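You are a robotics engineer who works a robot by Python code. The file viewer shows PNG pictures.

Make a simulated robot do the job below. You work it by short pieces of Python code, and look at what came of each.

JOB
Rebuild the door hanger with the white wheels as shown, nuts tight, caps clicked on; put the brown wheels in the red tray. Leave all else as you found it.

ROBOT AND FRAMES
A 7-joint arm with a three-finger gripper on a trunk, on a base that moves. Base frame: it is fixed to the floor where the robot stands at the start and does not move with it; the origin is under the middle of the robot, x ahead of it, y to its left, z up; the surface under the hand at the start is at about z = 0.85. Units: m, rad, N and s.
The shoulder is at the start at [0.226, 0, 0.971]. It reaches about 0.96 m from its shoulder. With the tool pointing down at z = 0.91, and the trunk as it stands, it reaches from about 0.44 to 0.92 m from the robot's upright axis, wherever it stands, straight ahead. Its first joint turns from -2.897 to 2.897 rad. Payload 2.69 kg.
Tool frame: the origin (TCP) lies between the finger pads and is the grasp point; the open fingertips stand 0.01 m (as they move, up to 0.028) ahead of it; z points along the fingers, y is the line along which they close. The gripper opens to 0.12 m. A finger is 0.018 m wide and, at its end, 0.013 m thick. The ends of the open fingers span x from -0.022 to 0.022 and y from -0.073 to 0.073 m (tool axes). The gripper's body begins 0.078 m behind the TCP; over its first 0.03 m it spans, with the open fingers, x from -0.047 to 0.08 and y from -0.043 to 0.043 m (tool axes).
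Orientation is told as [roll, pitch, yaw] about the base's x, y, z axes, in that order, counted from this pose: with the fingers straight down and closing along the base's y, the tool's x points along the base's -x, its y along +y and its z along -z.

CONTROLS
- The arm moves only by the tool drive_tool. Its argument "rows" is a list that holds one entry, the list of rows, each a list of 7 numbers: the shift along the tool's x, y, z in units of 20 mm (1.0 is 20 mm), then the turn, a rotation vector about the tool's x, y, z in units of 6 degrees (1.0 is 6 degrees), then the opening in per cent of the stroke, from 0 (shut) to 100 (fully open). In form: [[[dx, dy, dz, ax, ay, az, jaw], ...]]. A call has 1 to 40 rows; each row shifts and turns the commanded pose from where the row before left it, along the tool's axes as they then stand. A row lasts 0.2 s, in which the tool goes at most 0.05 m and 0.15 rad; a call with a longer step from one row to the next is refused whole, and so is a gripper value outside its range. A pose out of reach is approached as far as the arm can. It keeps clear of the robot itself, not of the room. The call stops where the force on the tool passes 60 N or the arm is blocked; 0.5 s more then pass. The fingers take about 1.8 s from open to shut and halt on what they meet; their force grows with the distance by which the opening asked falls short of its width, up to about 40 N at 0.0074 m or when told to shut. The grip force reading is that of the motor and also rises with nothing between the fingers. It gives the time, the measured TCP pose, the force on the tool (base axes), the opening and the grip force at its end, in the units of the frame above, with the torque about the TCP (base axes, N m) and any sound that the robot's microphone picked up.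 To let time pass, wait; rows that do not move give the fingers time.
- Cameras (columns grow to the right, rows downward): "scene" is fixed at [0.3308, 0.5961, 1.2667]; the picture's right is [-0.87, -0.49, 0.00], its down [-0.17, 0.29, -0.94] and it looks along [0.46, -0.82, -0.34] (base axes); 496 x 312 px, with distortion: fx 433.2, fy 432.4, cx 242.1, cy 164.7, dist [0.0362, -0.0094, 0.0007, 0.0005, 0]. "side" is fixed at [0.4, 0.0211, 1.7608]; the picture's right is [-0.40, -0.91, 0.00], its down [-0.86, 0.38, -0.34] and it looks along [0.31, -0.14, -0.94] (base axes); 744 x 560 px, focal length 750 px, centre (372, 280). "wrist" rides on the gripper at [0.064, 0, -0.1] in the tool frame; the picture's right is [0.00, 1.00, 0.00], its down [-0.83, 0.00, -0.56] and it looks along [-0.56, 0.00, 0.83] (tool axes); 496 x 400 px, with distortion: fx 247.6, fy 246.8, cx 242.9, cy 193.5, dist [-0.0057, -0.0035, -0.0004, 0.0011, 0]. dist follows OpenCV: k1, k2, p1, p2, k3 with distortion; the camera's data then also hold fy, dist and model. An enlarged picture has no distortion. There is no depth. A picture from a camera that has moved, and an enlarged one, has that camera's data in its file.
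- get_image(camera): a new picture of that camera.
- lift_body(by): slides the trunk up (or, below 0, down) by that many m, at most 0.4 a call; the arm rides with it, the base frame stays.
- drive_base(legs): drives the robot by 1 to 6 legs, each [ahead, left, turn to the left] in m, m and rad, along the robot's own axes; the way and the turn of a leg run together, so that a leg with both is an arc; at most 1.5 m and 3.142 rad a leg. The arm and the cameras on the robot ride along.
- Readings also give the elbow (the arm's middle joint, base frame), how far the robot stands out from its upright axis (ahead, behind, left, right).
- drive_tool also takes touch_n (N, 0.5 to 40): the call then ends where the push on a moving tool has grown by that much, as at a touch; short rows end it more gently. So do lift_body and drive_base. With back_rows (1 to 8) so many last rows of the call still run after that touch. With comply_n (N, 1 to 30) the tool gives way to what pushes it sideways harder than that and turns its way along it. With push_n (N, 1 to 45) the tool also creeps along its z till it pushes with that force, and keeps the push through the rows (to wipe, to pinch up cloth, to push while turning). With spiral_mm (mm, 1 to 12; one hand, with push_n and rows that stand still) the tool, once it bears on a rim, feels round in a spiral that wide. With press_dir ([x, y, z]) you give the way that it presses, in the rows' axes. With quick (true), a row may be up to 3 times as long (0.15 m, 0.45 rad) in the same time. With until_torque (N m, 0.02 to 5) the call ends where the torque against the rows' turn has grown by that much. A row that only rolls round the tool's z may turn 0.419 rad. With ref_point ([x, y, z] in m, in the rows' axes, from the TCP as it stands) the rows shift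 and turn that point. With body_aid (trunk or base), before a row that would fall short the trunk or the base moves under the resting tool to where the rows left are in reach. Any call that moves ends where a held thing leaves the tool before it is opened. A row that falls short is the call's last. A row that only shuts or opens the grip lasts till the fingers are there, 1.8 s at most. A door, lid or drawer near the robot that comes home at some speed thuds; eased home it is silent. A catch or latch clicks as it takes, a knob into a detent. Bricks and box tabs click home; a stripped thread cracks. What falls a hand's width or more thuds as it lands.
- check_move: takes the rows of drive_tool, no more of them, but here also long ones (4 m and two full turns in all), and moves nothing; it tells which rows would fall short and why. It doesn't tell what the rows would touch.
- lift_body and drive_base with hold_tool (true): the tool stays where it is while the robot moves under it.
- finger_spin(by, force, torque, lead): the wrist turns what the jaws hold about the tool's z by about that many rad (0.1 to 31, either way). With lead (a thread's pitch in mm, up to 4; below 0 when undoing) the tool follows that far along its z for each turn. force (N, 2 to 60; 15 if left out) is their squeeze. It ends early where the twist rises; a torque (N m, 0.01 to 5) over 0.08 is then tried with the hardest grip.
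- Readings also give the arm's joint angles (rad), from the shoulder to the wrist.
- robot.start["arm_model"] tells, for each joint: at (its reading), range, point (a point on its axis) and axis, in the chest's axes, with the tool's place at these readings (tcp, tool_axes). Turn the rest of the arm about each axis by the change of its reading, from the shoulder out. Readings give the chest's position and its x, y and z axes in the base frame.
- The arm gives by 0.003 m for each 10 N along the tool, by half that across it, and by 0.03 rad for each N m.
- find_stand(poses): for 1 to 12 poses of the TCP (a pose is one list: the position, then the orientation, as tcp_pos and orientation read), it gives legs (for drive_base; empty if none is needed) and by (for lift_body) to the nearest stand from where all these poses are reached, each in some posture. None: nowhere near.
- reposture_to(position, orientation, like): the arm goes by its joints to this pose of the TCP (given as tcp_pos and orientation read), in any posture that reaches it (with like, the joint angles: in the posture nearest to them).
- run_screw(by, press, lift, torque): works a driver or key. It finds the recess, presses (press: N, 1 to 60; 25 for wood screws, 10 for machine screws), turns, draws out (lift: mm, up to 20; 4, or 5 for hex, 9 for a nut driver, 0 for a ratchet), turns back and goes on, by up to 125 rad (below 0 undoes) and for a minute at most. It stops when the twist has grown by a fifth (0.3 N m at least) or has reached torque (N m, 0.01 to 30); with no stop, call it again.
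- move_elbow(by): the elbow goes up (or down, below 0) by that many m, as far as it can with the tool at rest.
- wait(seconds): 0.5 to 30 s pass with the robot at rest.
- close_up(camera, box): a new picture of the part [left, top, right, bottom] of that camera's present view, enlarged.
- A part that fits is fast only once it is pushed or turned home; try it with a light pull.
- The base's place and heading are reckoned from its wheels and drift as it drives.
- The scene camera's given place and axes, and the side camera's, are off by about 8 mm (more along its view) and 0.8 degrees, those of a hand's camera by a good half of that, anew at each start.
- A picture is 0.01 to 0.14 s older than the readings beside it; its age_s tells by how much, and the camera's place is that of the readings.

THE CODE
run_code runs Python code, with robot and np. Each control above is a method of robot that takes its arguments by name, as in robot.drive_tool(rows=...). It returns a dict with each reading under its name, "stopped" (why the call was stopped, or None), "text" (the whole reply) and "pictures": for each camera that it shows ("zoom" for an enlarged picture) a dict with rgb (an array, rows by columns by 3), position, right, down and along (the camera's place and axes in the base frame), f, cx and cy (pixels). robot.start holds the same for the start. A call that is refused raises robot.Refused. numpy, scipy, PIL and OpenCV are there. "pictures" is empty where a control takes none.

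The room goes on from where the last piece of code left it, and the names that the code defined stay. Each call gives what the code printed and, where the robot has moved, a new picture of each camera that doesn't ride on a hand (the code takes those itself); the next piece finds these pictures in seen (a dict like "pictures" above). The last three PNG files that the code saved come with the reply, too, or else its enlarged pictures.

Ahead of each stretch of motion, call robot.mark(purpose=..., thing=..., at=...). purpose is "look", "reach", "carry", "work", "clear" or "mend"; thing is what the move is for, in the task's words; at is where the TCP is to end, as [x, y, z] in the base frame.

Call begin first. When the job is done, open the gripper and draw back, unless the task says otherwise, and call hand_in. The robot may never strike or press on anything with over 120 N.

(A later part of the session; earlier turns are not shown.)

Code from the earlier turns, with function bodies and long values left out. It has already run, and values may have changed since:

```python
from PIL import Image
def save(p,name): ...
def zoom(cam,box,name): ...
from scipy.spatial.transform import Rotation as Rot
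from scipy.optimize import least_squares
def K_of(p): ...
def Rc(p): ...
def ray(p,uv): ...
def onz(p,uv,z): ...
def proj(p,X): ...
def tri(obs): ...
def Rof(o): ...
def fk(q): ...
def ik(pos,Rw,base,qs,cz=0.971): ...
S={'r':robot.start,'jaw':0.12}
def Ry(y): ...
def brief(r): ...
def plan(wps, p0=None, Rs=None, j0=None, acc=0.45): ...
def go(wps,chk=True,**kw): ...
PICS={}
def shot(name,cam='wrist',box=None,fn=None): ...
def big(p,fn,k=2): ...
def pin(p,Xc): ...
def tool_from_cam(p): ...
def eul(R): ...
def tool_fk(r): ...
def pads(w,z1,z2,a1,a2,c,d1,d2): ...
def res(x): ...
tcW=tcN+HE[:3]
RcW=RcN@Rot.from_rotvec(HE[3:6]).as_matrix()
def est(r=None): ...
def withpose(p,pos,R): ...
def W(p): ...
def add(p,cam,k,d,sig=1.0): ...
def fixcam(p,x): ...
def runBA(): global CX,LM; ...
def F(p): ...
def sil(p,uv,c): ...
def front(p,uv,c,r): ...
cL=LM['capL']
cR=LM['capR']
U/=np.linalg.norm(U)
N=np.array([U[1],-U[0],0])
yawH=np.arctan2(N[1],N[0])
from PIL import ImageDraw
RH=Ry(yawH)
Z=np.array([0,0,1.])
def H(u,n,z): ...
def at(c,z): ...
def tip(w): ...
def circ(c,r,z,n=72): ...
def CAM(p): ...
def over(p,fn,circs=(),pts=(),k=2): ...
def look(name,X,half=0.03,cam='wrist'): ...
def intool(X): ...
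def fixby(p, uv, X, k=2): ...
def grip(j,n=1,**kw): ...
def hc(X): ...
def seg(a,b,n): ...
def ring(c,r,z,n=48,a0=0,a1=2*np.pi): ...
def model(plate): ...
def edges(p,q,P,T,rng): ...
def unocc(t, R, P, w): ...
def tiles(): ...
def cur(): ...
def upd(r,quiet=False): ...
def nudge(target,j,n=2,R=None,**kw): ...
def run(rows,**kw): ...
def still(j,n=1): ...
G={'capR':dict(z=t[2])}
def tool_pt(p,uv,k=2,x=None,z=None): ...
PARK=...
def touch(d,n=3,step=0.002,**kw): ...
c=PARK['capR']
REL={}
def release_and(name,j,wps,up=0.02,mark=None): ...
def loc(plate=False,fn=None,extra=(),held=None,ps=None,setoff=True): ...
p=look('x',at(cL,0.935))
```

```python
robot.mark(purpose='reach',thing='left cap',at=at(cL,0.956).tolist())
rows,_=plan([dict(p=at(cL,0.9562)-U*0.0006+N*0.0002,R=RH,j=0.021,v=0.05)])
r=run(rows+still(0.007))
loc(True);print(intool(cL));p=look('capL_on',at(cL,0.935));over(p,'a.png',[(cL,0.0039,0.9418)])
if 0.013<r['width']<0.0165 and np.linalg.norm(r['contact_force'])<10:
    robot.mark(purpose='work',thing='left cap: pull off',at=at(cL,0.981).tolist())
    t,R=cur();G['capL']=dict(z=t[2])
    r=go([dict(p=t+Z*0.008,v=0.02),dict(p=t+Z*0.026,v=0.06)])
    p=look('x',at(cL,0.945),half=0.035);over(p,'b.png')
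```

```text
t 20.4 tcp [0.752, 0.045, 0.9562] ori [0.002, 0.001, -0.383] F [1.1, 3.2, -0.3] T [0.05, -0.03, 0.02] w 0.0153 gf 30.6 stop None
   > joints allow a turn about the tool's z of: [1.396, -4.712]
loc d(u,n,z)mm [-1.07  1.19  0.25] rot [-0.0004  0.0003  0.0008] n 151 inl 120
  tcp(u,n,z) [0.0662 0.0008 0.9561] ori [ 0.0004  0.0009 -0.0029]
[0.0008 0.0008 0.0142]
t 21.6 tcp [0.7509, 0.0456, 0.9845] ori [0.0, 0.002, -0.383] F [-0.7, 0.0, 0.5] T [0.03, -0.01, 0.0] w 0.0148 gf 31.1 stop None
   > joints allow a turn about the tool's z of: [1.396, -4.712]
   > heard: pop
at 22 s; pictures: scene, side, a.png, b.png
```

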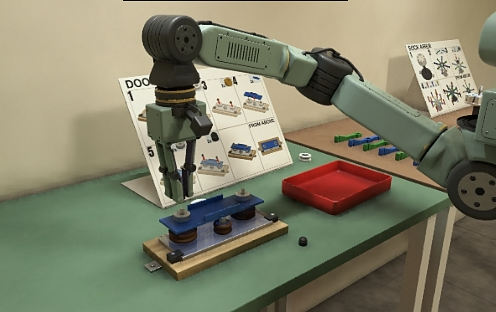

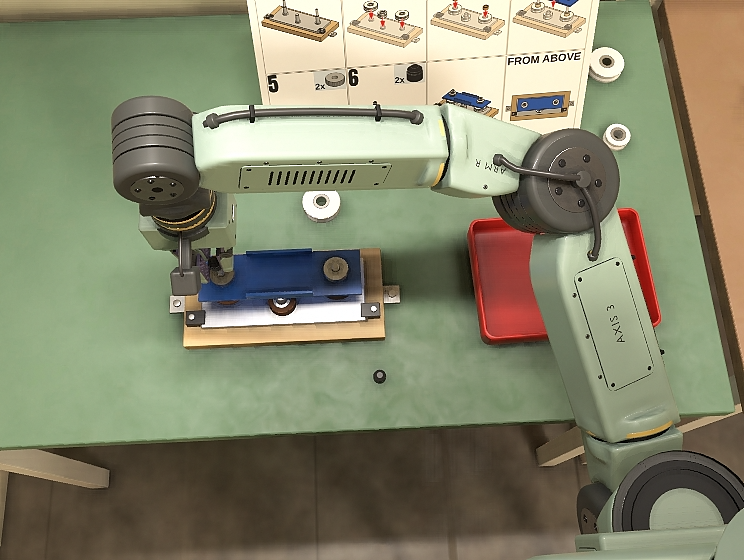

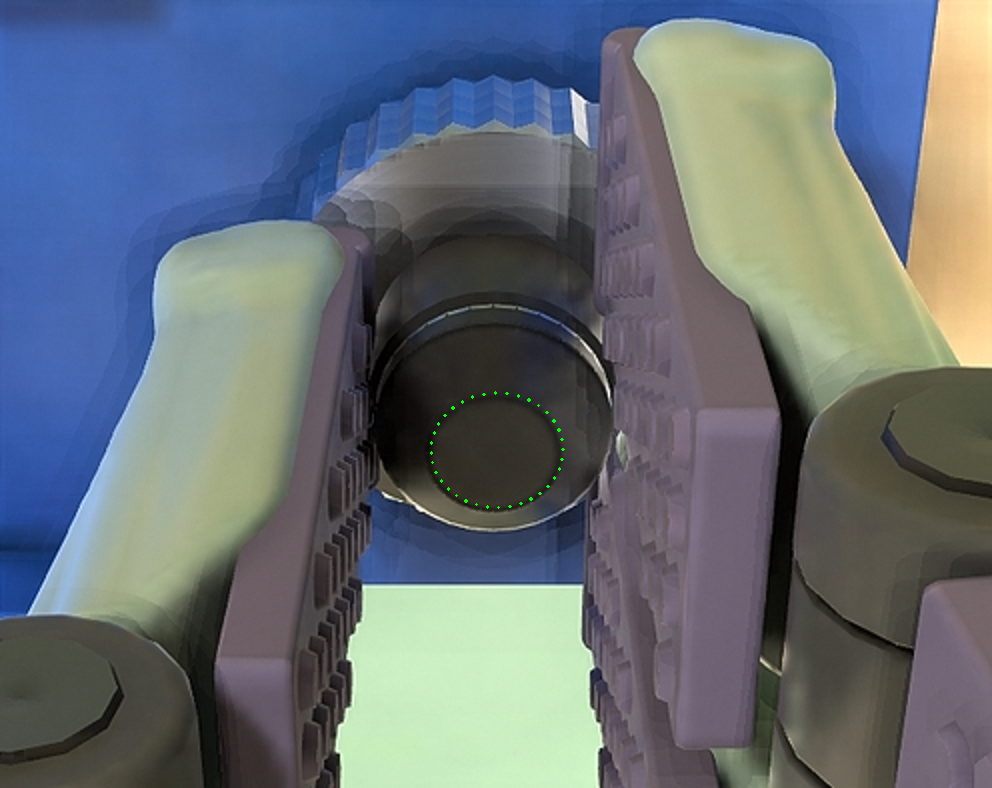

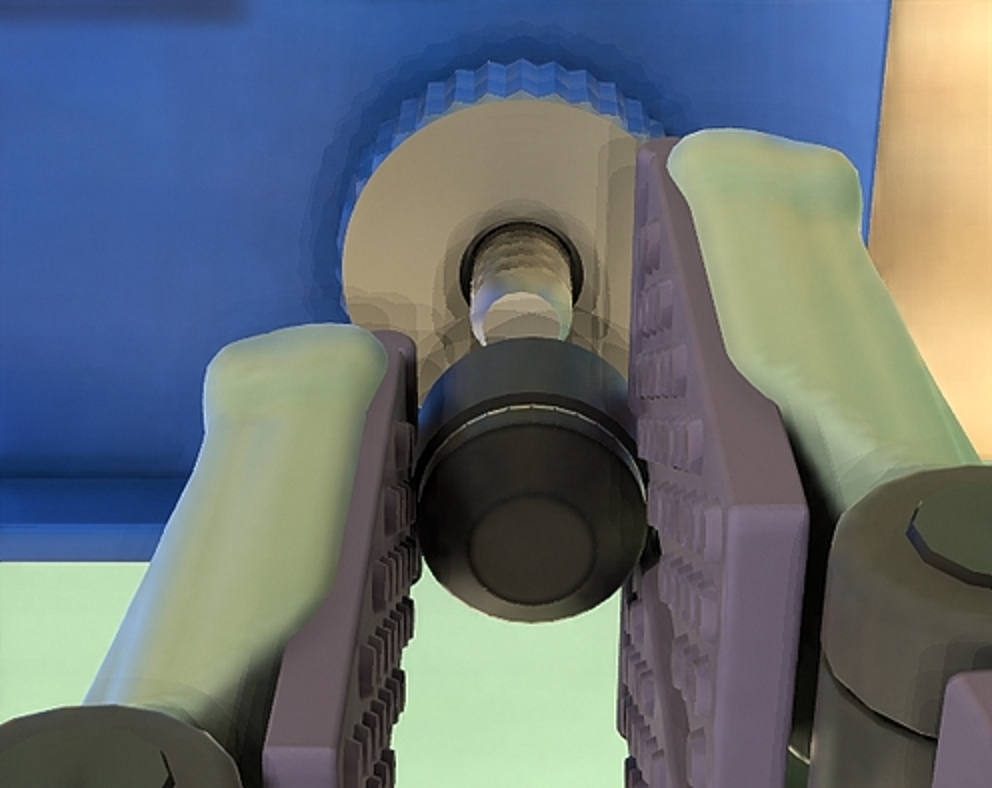

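```python
c=PARK['capL']
robot.mark(purpose='carry',thing='left cap to the table',at=at(c,0.878).tolist())
r=go([dict(p=at(c,0.975),R=RH,b=0.05),dict(p=at(c,0.886))])
r=touch(0.012,2.5)
assert r['stopped']
r=release_and('capL',0.025,lambda t:[dict(p=at(t,0.985),b=0.04),dict(p=at(cL,0.985),R=RH,j=0.042,b=0.015),dict(p=at(cL,0.970),v=0.1)],mark=dict(purpose='reach',thing='left nut',at=at(cL,0.945).tolist()))
loc(True)
p=look('x',at(cL,0.93));over(p,'a.png',[(cL,0.0146,0.9266),(cL,0.003,0.9367)],[at(cL,0.9367)]);print(intool(cL))
p=look('nutL0',at(cL,0.925),cam='scene');over(p,'b.png',[(cL,0.0146,0.9266),(cL,0.003,0.9367)])
```

```text
t 23.6 tcp [0.6747, 0.1681, 0.8842] ori [0.0, 0.004, -0.383] F [-0.6, -0.1, -0.4] T [0.0, 0.0, 0.01] w 0.0148 gf 30.2 stop None
   > joints allow a turn about the tool's z of: [1.047, -4.887]
t 25.1 tcp [0.6739, 0.1684, 0.879] ori [0.0, 0.004, -0.383] F [0.2, -0.1, 1.5] T [-0.01, -0.03, 0.0] w 0.0148 gf 30.6 stop stopped in row 5: the force on the tool changed by as much as was asked; the commanded pose now lies on the row's line, as far along as the tool got
   > joints allow a turn about the tool's z of: [1.047, -4.887]
   > stopped in row 5: the force on the tool changed by as much as was asked; the commanded pose now lies on the row's line, as far along as the tool got
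t 25.8 tcp [0.6739, 0.1684, 0.8789] ori [0.0, 0.004, -0.383] F [0.2, 0.1, 0.4] T [-0.01, -0.01, 0.0] w 0.0246 gf 0.0 stop None
   > mean force: [-0.01, -0.22, -0.32]
   > joints allow a turn about the tool's z of: [1.047, -4.887]
t 28.0 tcp [0.7517, 0.0443, 0.9729] ori [0.005, -0.003, -0.375] F [0.2, 0.1, 0.2] T [-0.03, 0.01, -0.02] w 0.0422 gf 0.1 stop None
   > joints allow a turn about the tool's z of: [1.396, -4.712]
loc d(u,n,z)mm [-1.66  1.73 -0.78] rot [-0.0004 -0.0001  0.    ] n 184 inl 143
  tcp(u,n,z) [0.0653 0.0017 0.9719] ori [ 0.0037 -0.0038  0.0043]
[0.0018 0.0016 0.0301]
at 28 s; pictures: scene, side, a.png, b.png
```

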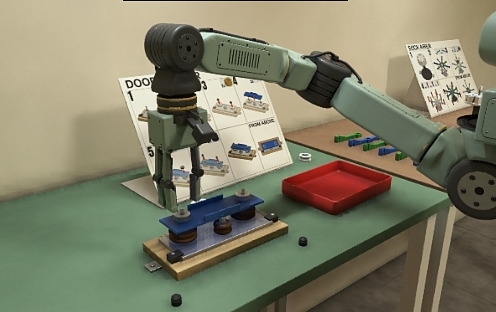

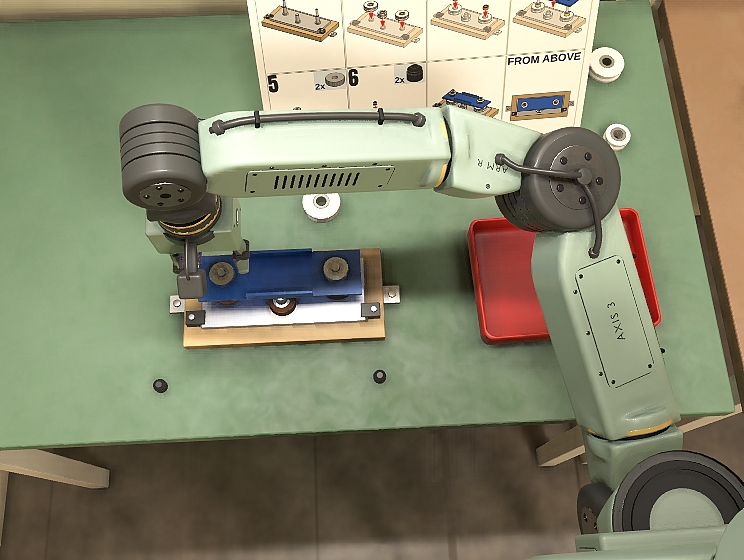

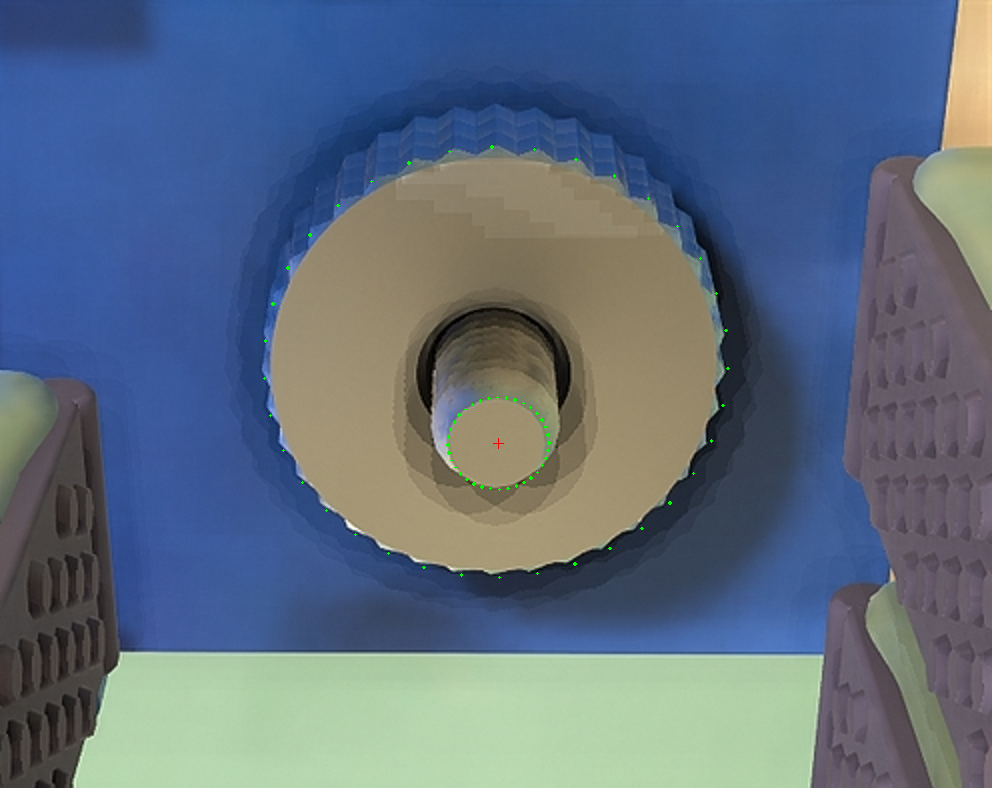

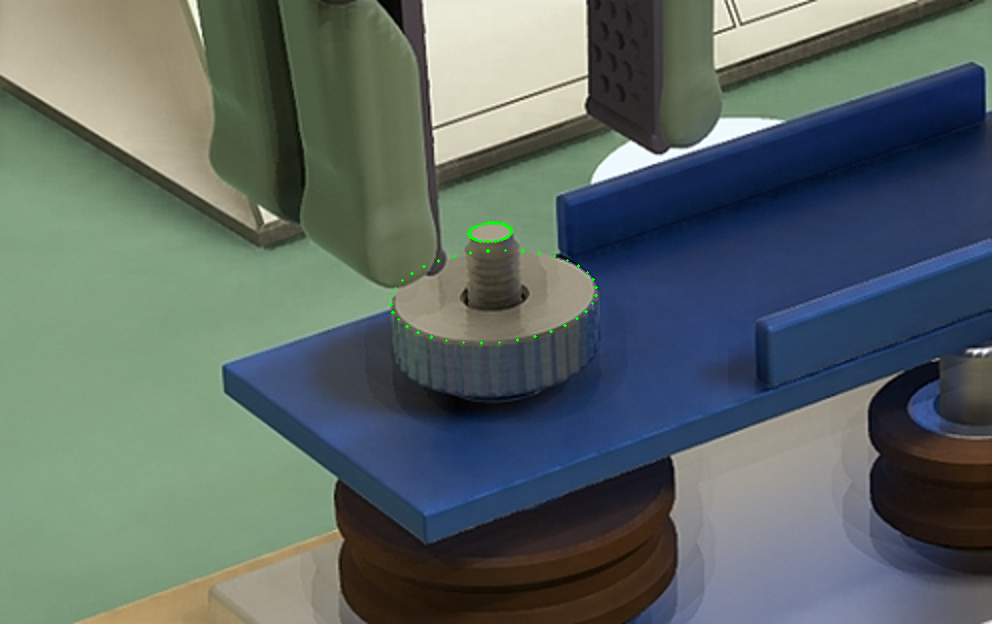

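```python
import datetime;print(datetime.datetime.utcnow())
robot.mark(purpose='reach',thing='left nut',at=at(cL,0.945).tolist())
rows,_=plan([dict(p=at(cL,0.9452)-U*0.0003,R=RH,j=0.036,v=0.05)])
r=run(rows+still(0.02))
loc(True);print(intool(cL));p=look('nutL_on',at(cL,0.925));over(p,'a.png',[(cL,0.003,0.9367)])
p=look('nutL1',at(cL,0.925),cam='scene');over(p,'b.png',[(cL,0.0146,0.9266),(cL,0.003,0.9367)])
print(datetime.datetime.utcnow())
```

```text
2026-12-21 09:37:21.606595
t 30.0 tcp [0.7519, 0.045, 0.9435] ori [-0.004, 0.001, -0.378] F [0.8, -3.5, -0.7] T [0.01, -0.01, 0.02] w 0.0286 gf 39.0 stop None
   > joints allow a turn about the tool's z of: [1.396, -4.712]
loc d(u,n,z)mm [-1.44  1.45 -0.06] rot [-0.0004  0.0002  0.0012] n 110 inl 84
  tcp(u,n,z) [0.0664 0.0011 0.9437] ori [-0.0041  0.0006  0.0029]
[0.0011 0.0006 0.0019]
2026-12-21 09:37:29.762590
at 30 s; pictures: scene, side, a.png, b.png
```

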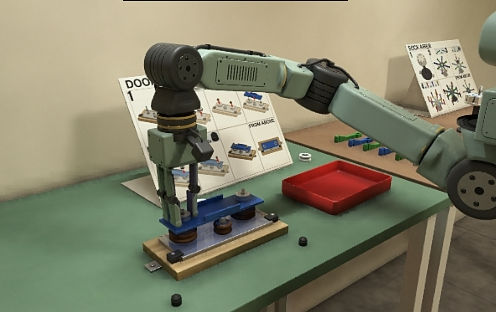

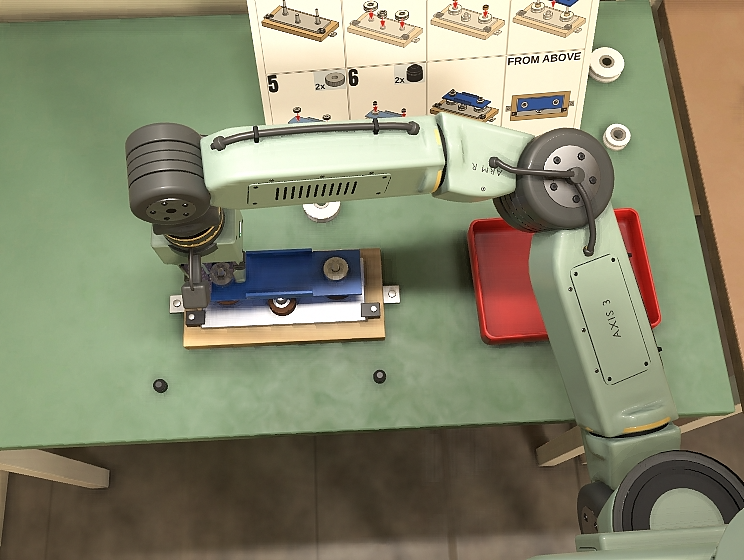

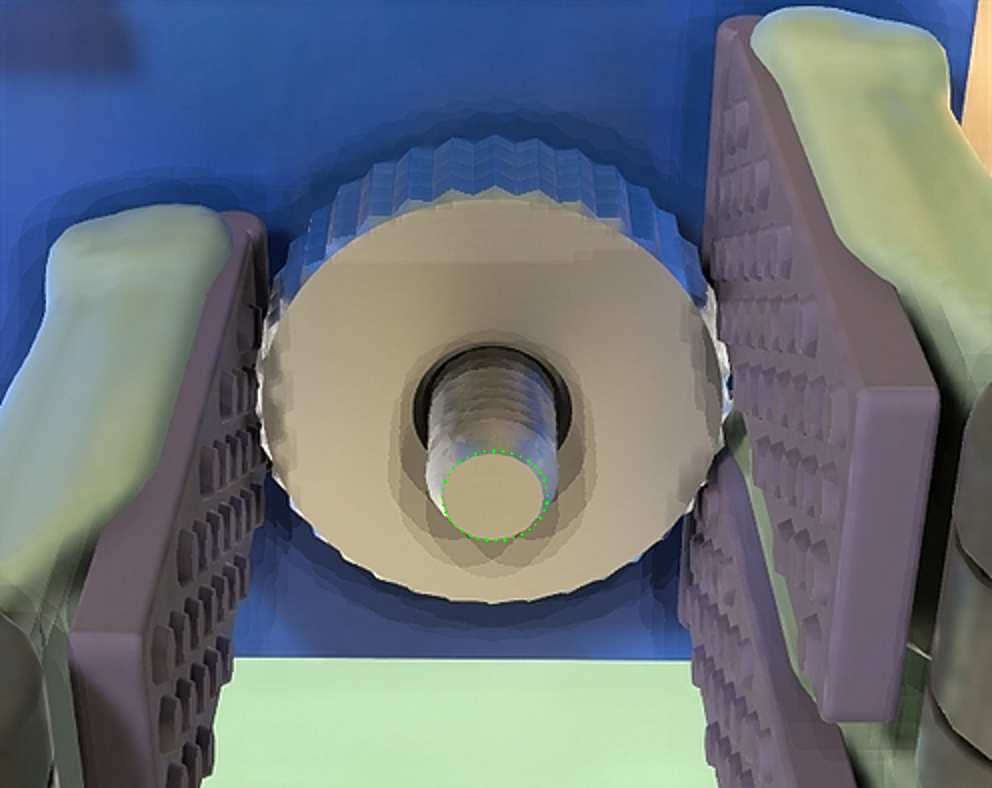

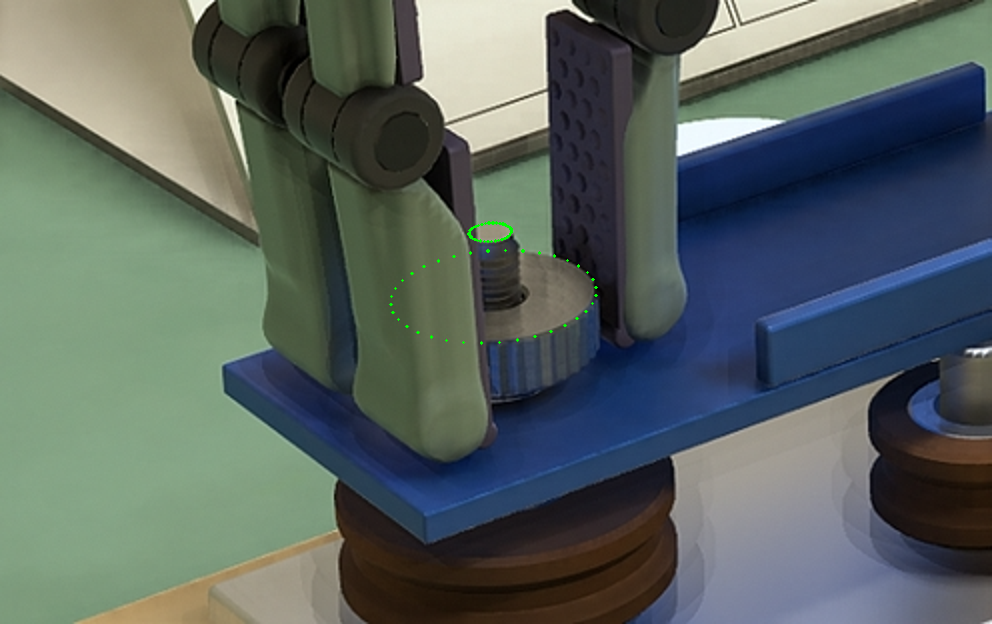

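```python
robot.mark(purpose='work',thing='left nut: unscrew',at=at(cL,0.944).tolist())
J=0.02/0.12*100
rows=[[0,0,0,0,0,-0.25,J]]*6+[[0,0,0,0,0,-0.5,J]]*2
r=run(rows,until_torque=0.15,ref_point=[0.001,0.0004,0.0])
```

```text
t 32.3 tcp [0.752, 0.045, 0.9436] ori [-0.006, -0.001, -0.125] F [-1.4, -7.3, 0.0] T [0.08, -0.03, -0.03] w 0.0286 gf 39.0 stop None
   > joints allow a turn about the tool's z of: [1.571, -4.363]
at 32 s; pictures: scene, side
```

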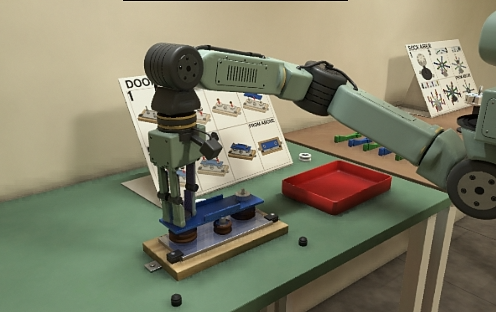

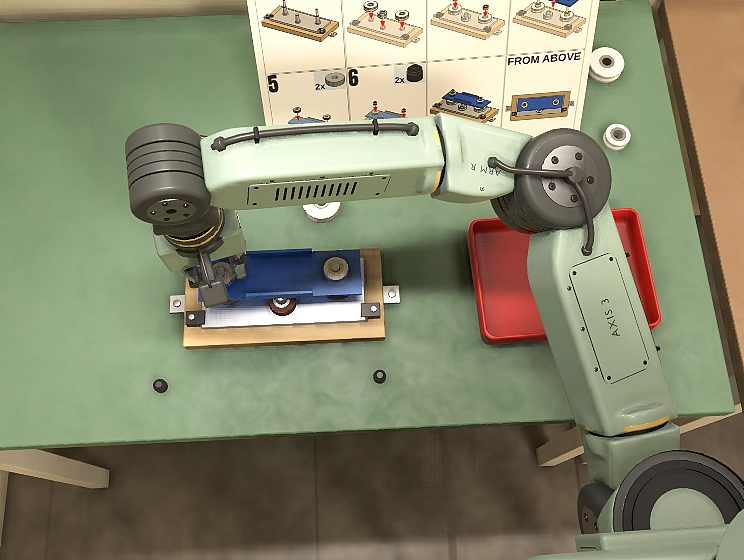

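```python
t,R=cur()
r=run(nudge(t+np.array([-0.00105,-0.0002,0.0005]),0.027,n=1))
r=upd(robot.finger_spin(by=-6.28,force=15,torque=0.4,lead=-1.25));print(r['text']);S['jaw']=r['width']
p=look('nutL2',at(cL,0.925),cam='scene');over(p,'b.png',[(cL,0.0146,0.9266),(cL,0.003,0.9367)])
loc(True);print(intool(cL));p=look('x',at(cL,0.925));over(p,'a.png',[(cL,0.003,0.9367),(cL,0.0146,0.9266)])
```

```text
t 32.8 tcp [0.7519, 0.0451, 0.9436] ori [-0.008, -0.003, -0.116] F [1.4, -3.5, 0.3] T [-0.06, -0.02, -0.02] w 0.0286 gf 7.3 stop None
   > joints allow a turn about the tool's z of: [1.571, -4.363]
t 66.6 tcp [0.7528, 0.0455, 0.9451] ori [-0.002, 0.0, 3.017] F [-0.3, -0.3, -0.4] T [0.01, 0.03, 0.04] w 0.0978 gf 0.1 stop None
   > mean force: [0.18, 0.92, -0.25]
   > fingers rolled: -6.283
   > strokes: 3
time_s: 66.6
tcp_pos: [0.7528, 0.0455, 0.9451]
orientation: [-0.002, 0.0, 3.017]
contact_force: [-0.3, -0.3, -0.4]
mean force: [0.18, 0.92, -0.25]
ft_torque: [0.01, 0.03, 0.04]
width: 0.0978
gripper_force: 0.1
joint angles: [-0.204, 1.721, -1.189, 1.478, 1.696, -1.962, -1.642]
elbow: [0.6531, -0.2698, 1.0368]
trunk travel left (down, up): [-0.548, 0.066]
robot x, y, heading: [0.0888, -0.1692, -0.355]
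stands out: [0.633, 0.306, 0.506, 0.306]
chest position: [0.2049, -0.2135, 0.9723]
chest axes: [[0.9355, -0.3533, 0.0], [0.3533, 0.9355, 0.0], [0.0, 0.0, 1.0]]
fingers rolled: -6.283
strokes: 3
loc d(u,n,z)mm [-1.7  -0.55  1.82] rot [-0.0001  0.0008 -0.0005] n 173 inl 102
  tcp(u,n,z) [ 0.0672 -0.0007  0.9468] ori [-0.0005 -0.0012  3.3958]
[0.0007 0.0004 0.005 ]
at 67 s; pictures: scene, side, b.png, a.png
```

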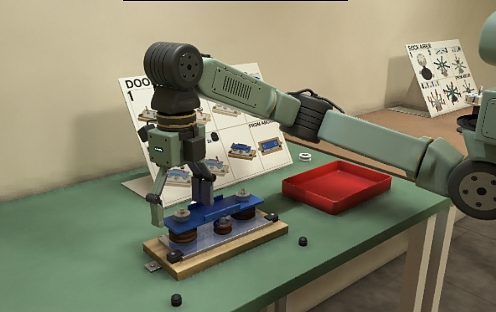

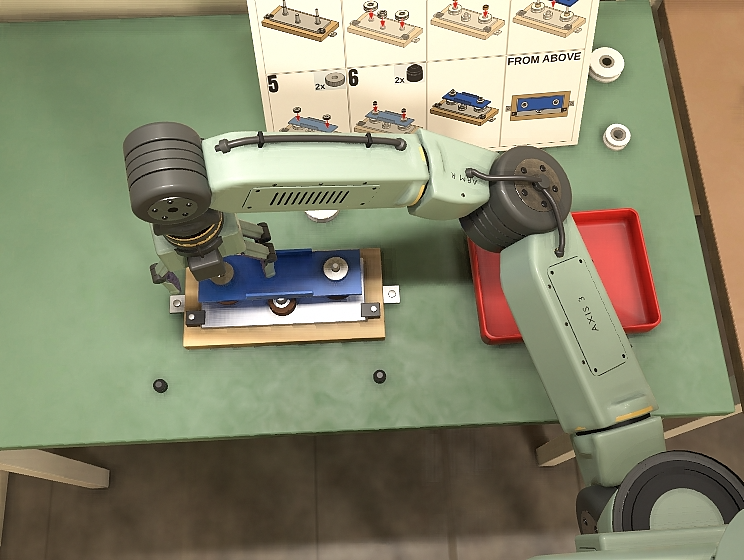

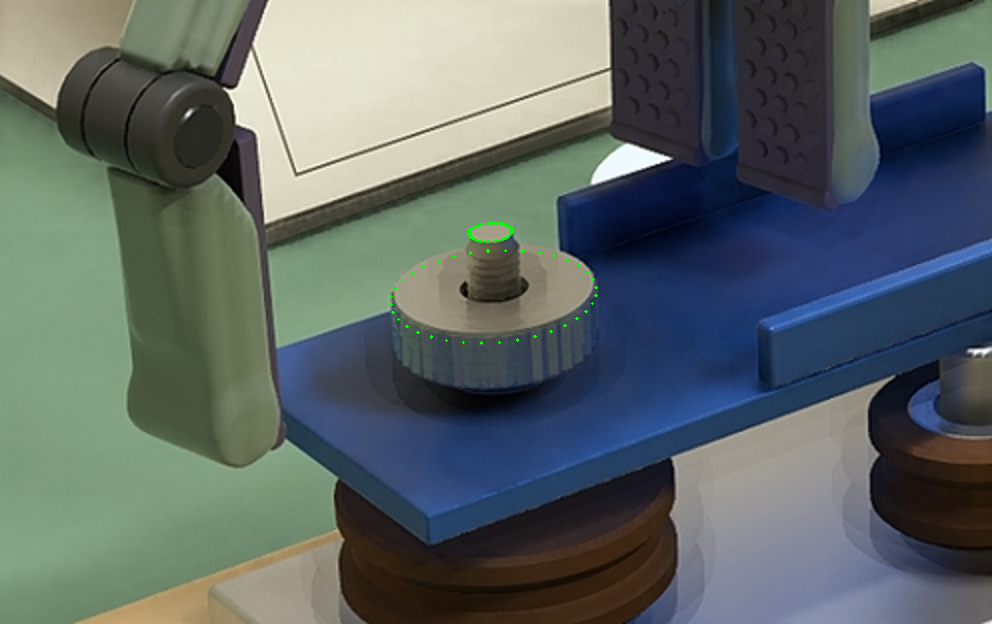

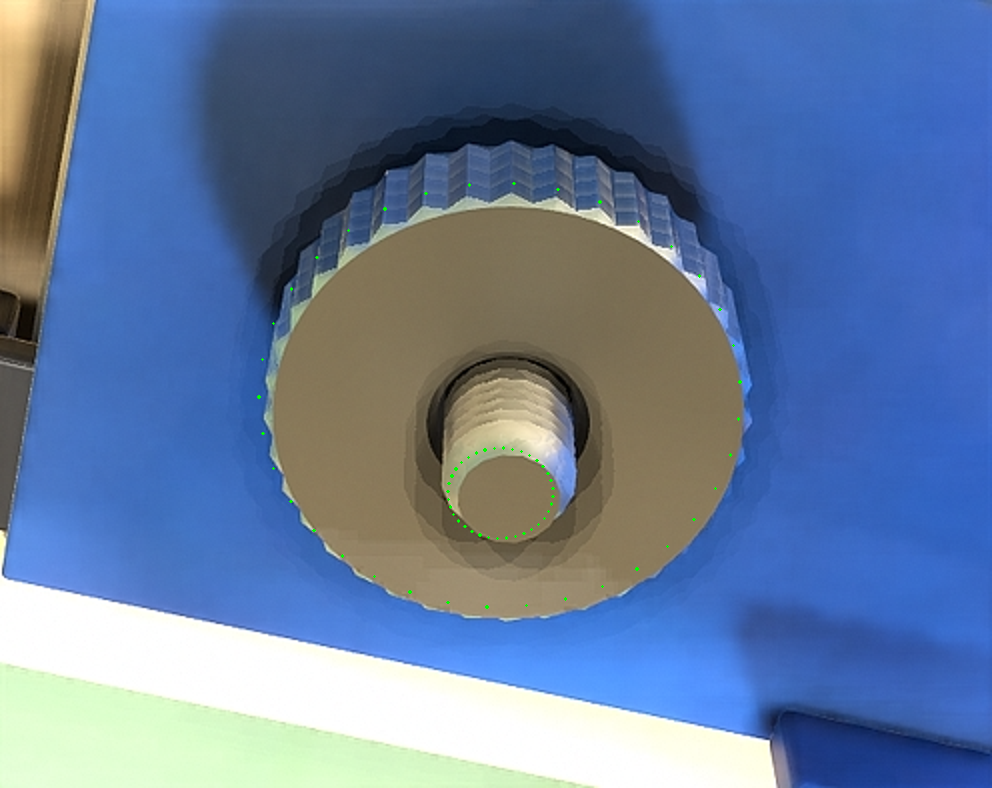

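```python
D6=np.radians(6);PITCH=0.00125
def roll(ang,dz=0.0,j=None,j1=None,shift=None):
    # ang about tool z, dz upward in m; eased at both ends
    j=S['jaw'] if j is None else j;j1=j if j1 is None else j1
    n=max(2,int(np.ceil(abs(ang)/0.415))+1);wt=np.ones(n);wt[0]=wt[-1]=0.5;wt/=wt.sum();rows=[];a=0;cs=np.cumsum(wt)
    for k in range(n):
        d=np.array([0,0,-dz*wt[k]])
        if shift is not None: d=d+Rot.from_euler('z',-a).apply(np.array(shift)*wt[k])
        rows.append([*map(float,d/0.02),0,0,float(ang*wt[k]/D6),float((j+(j1-j)*cs[k])/0.12*100)]);a+=ang*wt[k]
    return rows
def q7(): return S['r']['joint angles'][6]
loc(True);t,R=cur();print(hc(t))
robot.mark(purpose='work',thing='left nut: unscrew',at=at(cL,0.97).tolist())
back=2.72-q7()
dz0=0.9540-t[2]
rows=roll(1.2,dz0,0.098,0.08)+roll(back-1.2,0,0.08,0.034)
rows=roll(back,0,0.098,0.034)
for k in range(3): rows[k][2]=float(-dz0/3/0.02)
for k in(-1,-2): rows[k][2]=float(0.00125/0.02)
try:
    r=run(rows+still(0.0255))
except robot.Refused as e: print('refused',e)
print(r['joint angles'],r['elbow'])
p=look('nutL2',at(cL,0.925),cam='scene');over(p,'b.png',[(cL,0.0146,0.9279),(cL,0.003,0.9367)])
loc(True);print(intool(cL));p=look('x',at(cL,0.925));over(p,'a.png',[(cL,0.003,0.9367),(cL,0.0146,0.9279)])
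```

```text
loc d(u,n,z)mm [-1.69 -0.55  1.81] rot [-0.0001  0.0008 -0.0006] n 173 inl 102
  tcp(u,n,z) [ 0.0672 -0.0007  0.9468] ori [-0.0005 -0.0011  3.3957]
[ 0.0672 -0.0007  0.9468]
refused row 1 steps farther than a row can; nothing moved
[-0.204, 1.721, -1.189, 1.478, 1.696, -1.962, -1.642] [0.6531, -0.2698, 1.0368]
loc d(u,n,z)mm [-1.69 -0.55  1.81] rot [-0.0001  0.0008 -0.0006] n 173 inl 101
  tcp(u,n,z) [ 0.0672 -0.0007  0.9468] ori [-0.0005 -0.0011  3.3957]
[0.0007 0.0004 0.005 ]
at 67 s; pictures: scene, side, b.png, a.png
```

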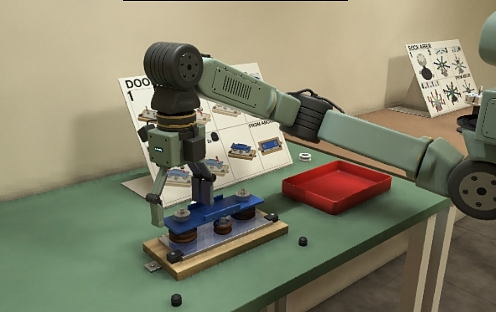

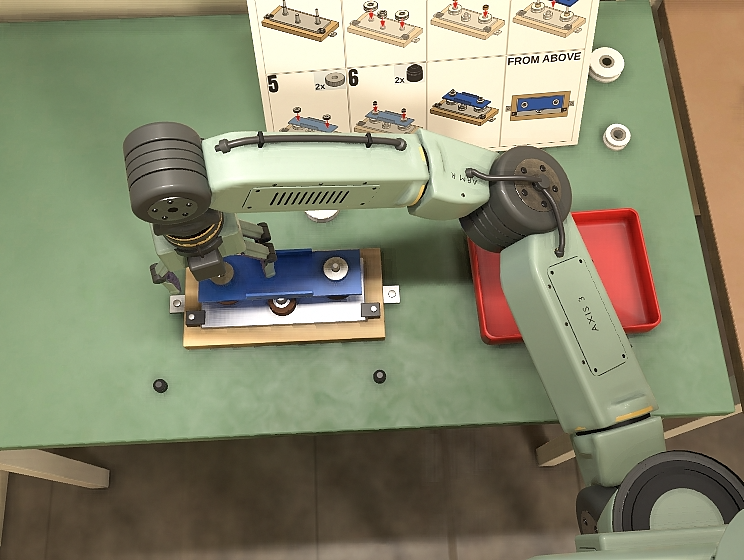

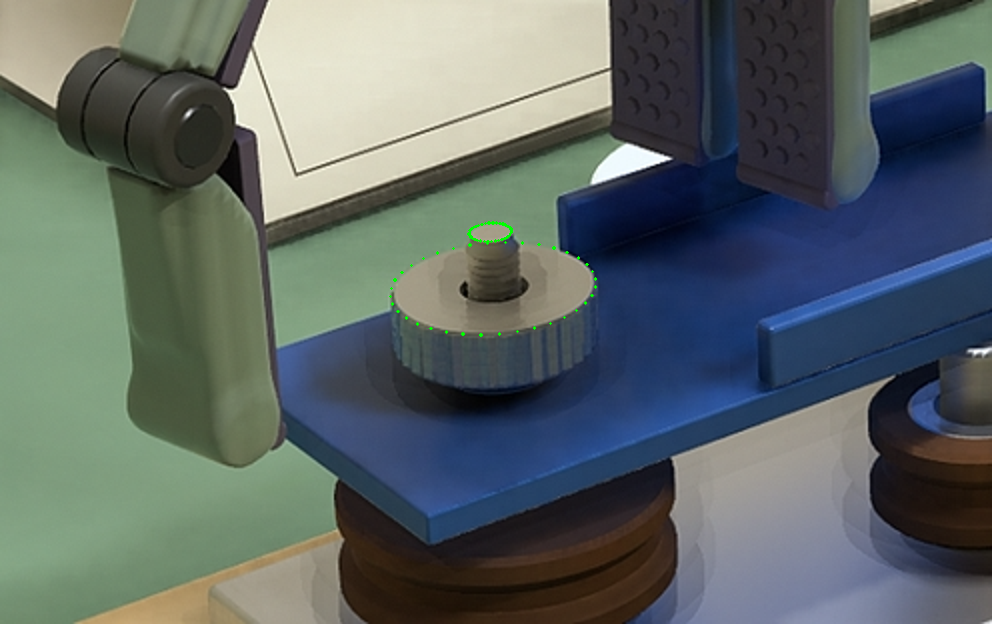

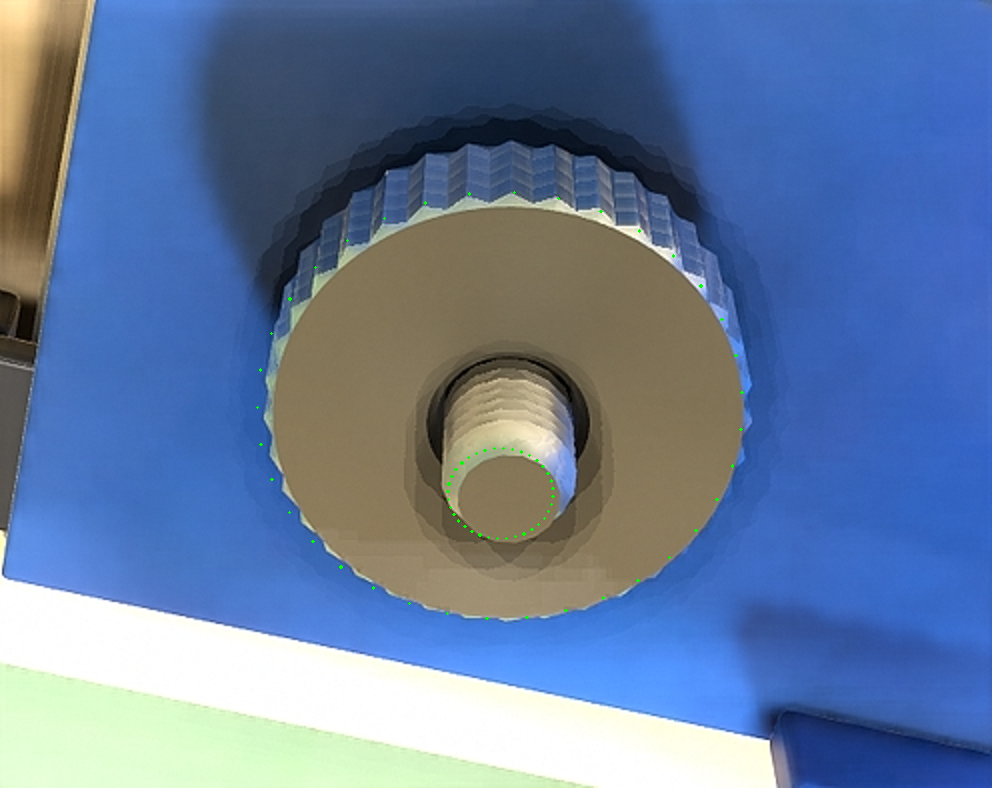

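```python
def roll(ang,dzA=0.0,dzB=0.0,j=None,j1=None,shA=(0,0),shB=(0,0)):
    # ang about tool z; dzA/dzB upward shifts (m) in the slow first/last row; shA/shB tool-xy shifts there
    j=S['jaw'] if j is None else j;j1=j if j1 is None else j1
    e=np.sign(ang)*min(0.14,abs(ang)/2);m=ang-2*e;n=int(np.ceil(abs(m)/0.415-1e-9))
    A=[e]+([m/n]*n if n else [])+[e];cs=np.cumsum(A)/ang;rows=[]
    for k,a in enumerate(A):
        d=[shA[0],shA[1],-dzA] if k==0 else [shB[0],shB[1],-dzB] if k==len(A)-1 else [0,0,0]
        rows.append([float(x/0.02) for x in d]+[0,0,float(a/D6),float((j+(j1-j)*cs[k])/0.12*100)])
    return rows
S['off']=np.zeros(3);t,R=cur();print(t)
rows=roll(2.72-q7(),0.9545-t[2],-0.003,0.098,0.034)
try:
    r=run(rows+still(0.0255))
except robot.Refused as e: print('refused',e)
print(r['joint angles'],r['elbow'])
p=look('nutL2',at(cL,0.925),cam='scene');over(p,'b.png',[(cL,0.0146,0.9279),(cL,0.003,0.9367)])
loc(True);print(intool(cL));p=look('x',at(cL,0.925));over(p,'a.png',[(cL,0.003,0.9367),(cL,0.0146,0.9279)])
```

```text
[0.7524 0.0458 0.945 ]
t 70.1 tcp [0.7513, 0.0468, 0.9518] ori [-0.004, 0.001, -1.346] F [0.8, 0.4, 0.3] T [0.05, 0.02, -0.03] w 0.0291 gf 15.2 stop None
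   > joints allow a turn about the tool's z of: [0.349, -5.585]
[-0.138, 2.018, -1.489, 1.463, 2.012, -1.693, 2.632] [0.6226, -0.2849, 1.1275]
loc d(u,n,z)mm [-3.25  0.76  0.34] rot [-0.0005  0.0002  0.0001] n 139 inl 108
  tcp(u,n,z) [ 0.0661 -0.0006  0.9523] ori [-0.0038 -0.0004 -0.9668]
[0.0004 0.001  0.0104]
at 70 s; pictures: scene, side, b.png, a.png
```

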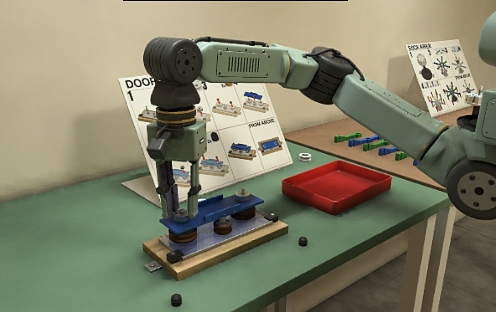

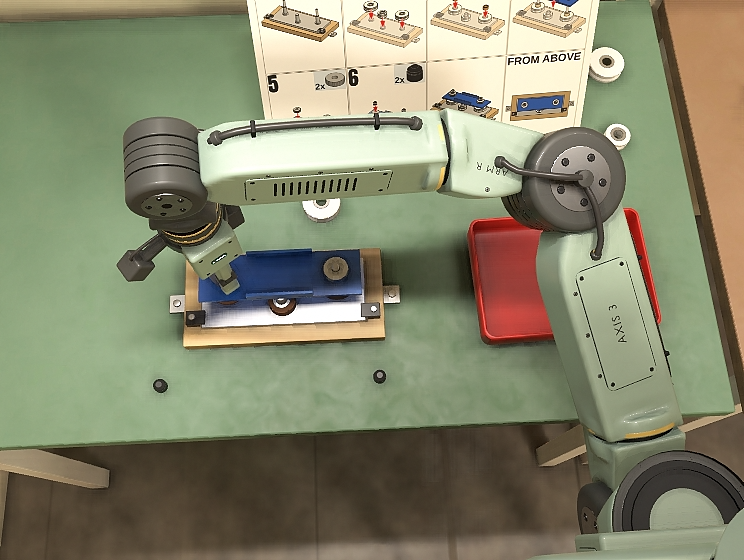

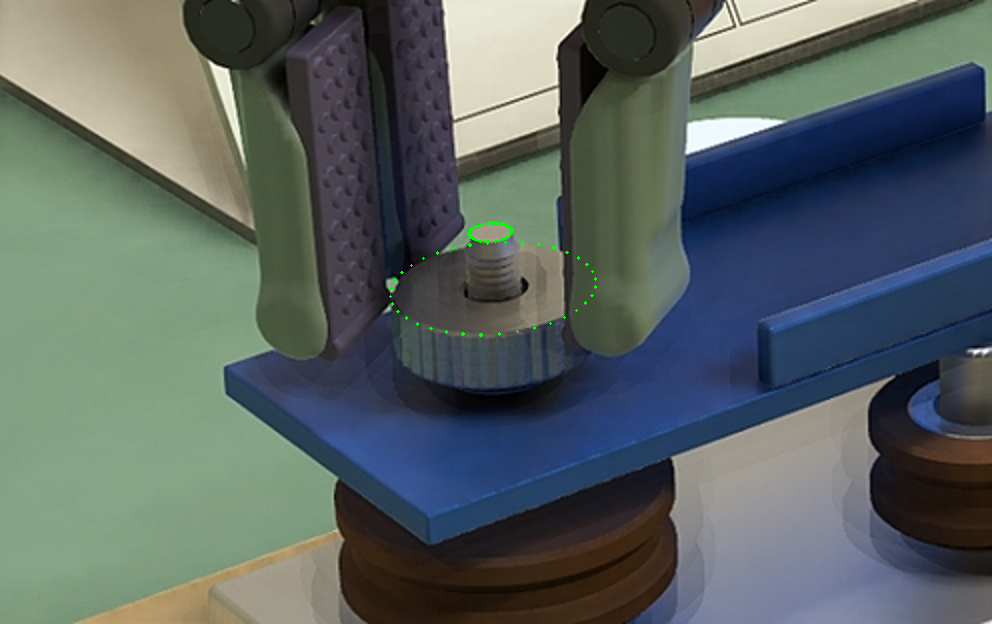

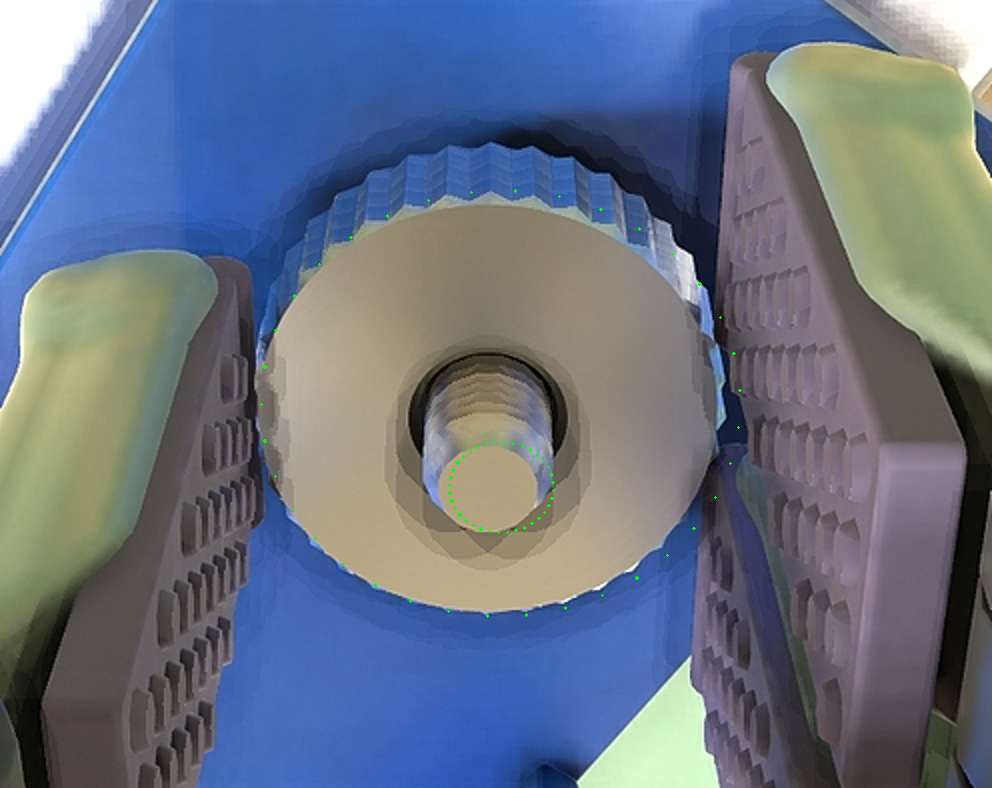

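```python
ST=5.26;LEAD=ST/(2*np.pi)*PITCH
r=run(roll(-ST,LEAD/2,LEAD/2));print(r['joint angles'],r['elbow'])
p=look('nutL2',at(cL,0.925),cam='scene');over(p,'b.png',[(cL,0.0146,0.9279+LEAD),(cL,0.003,0.9367)])
p=look('x',at(cL,0.925));over(p,'a.png',[(cL,0.003,0.9367)])
```

```text
t 73.5 tcp [0.7526, 0.0465, 0.9525] ori [-0.001, -0.002, -2.364] F [0.3, -1.1, 1.6] T [-0.06, 0.03, -0.02] w 0.0291 gf 14.8 stop None
   > joints allow a turn about the tool's z of: [5.585, -0.349]
[-0.176, 1.829, -1.286, 1.461, 1.812, -1.874, -2.567] [0.6456, -0.2769, 1.0719]
at 73 s; pictures: scene, side, b.png, a.png
```

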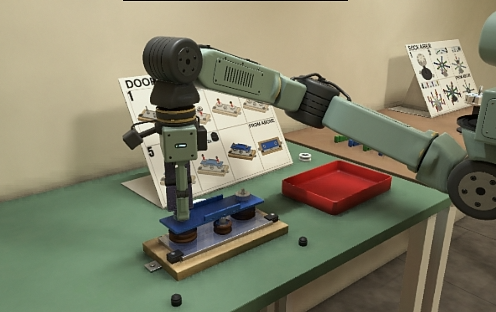

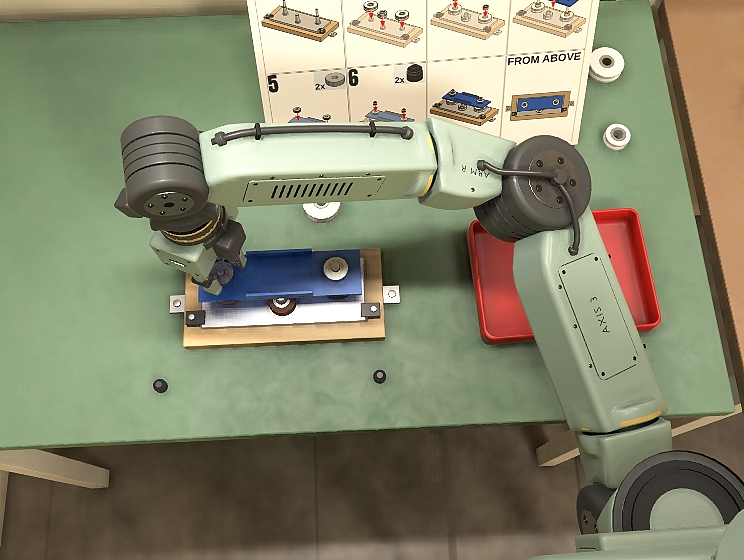

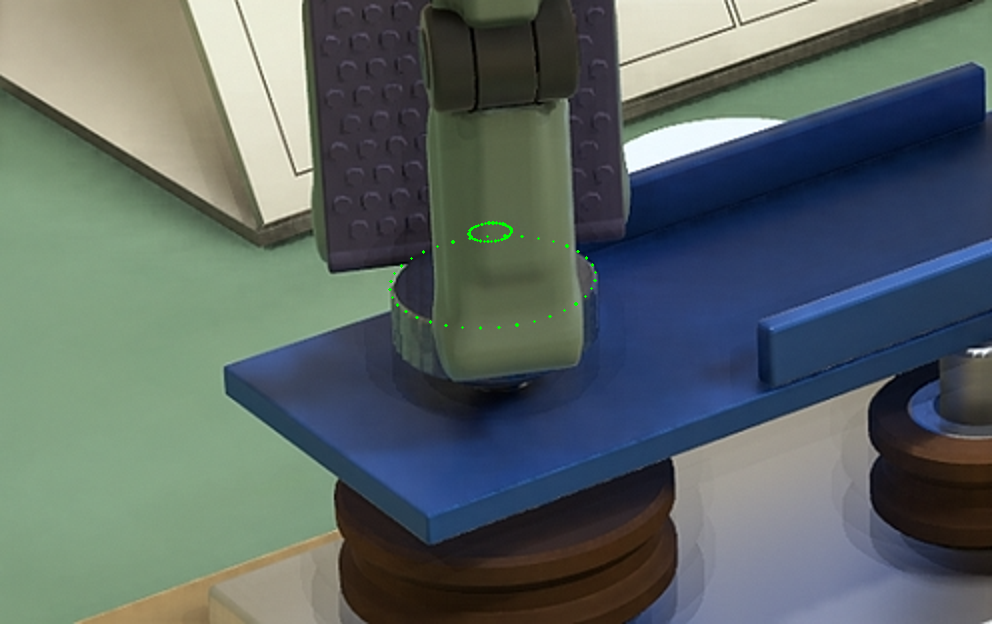

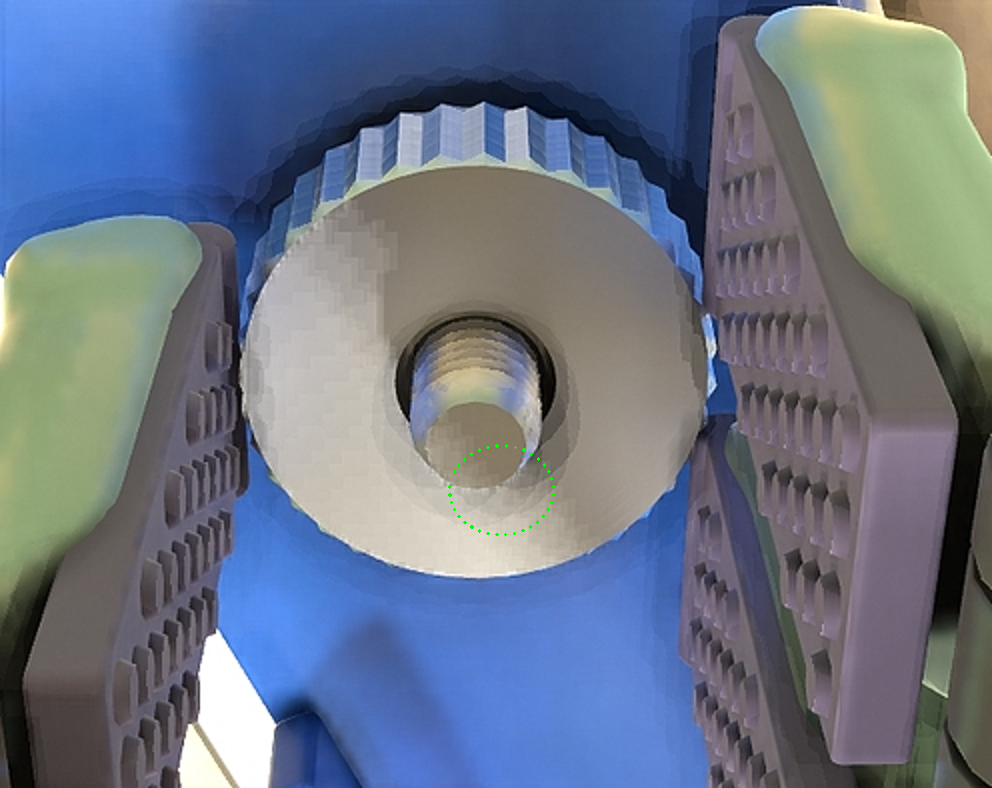

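```python
JO,JC=0.0345,0.0255
def stroke(sg,dback=0.0,extra=0.0,sh=(0,0),**kw):
    # sg=-1 undoes; open, roll back, shut, roll
    rows=still(JO)+roll(-sg*ST,max(dback,0),min(dback,0),JO,shB=sh)+still(JC)+roll(sg*ST,-sg*LEAD/2,-sg*LEAD/2+extra,JC)
    r=robot.drive_tool(rows=[rows],**kw);S['jaw']=JC;upd(r,True)
    print('t',r['time_s'],'tcp',r['tcp_pos'],'F',r['contact_force'],'T',r['ft_torque'],'w',r['width'],'q7',r['joint angles'][6],r['stopped'],[l for l in r['text'].split('\n') if 'heard' in l])
    return r
def nut_z(c,z0,fn=None):
    # height of the nut's top from its outline in the scene picture (overlay only)
    p=look('nz',at(c,0.93),cam='scene');over(p,fn,[(c,0.0146,z0),(c,0.003,0.9367)])
zn=0.9279+LEAD
for k in range(5):
    r=stroke(-1,-LEAD);zn+=LEAD
    if r['stopped'] or np.linalg.norm(r['contact_force'])>10: break
nut_z(cL,zn,'b.png');p=look('x',at(cL,0.93));over(p,'a.png');print(zn)
```

```text
t 80.7 tcp [0.7526, 0.0466, 0.9521] F [0.9, 0.5, 1.9] T [-0.03, 0.0, -0.01] w 0.0291 q7 -2.567 None []
t 88.2 tcp [0.7524, 0.0468, 0.9521] F [0.6, 0.7, 0.3] T [-0.04, -0.02, 0.02] w 0.0291 q7 -2.566 None []
t 95.4 tcp [0.7524, 0.0464, 0.9526] F [0.2, -0.3, -0.7] T [-0.03, 0.03, 0.01] w 0.0291 q7 -2.569 None []
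t 102.6 tcp [0.7524, 0.0465, 0.9519] F [0.9, -0.4, 1.1] T [-0.02, -0.01, -0.01] w 0.0291 q7 -2.571 None []
t 110.1 tcp [0.7523, 0.0468, 0.9524] F [0.6, 0.8, 0.2] T [-0.01, -0.02, -0.01] w 0.029 q7 -2.569 None []
0.934178662504975
at 110 s; pictures: scene, side, b.png, a.png
```

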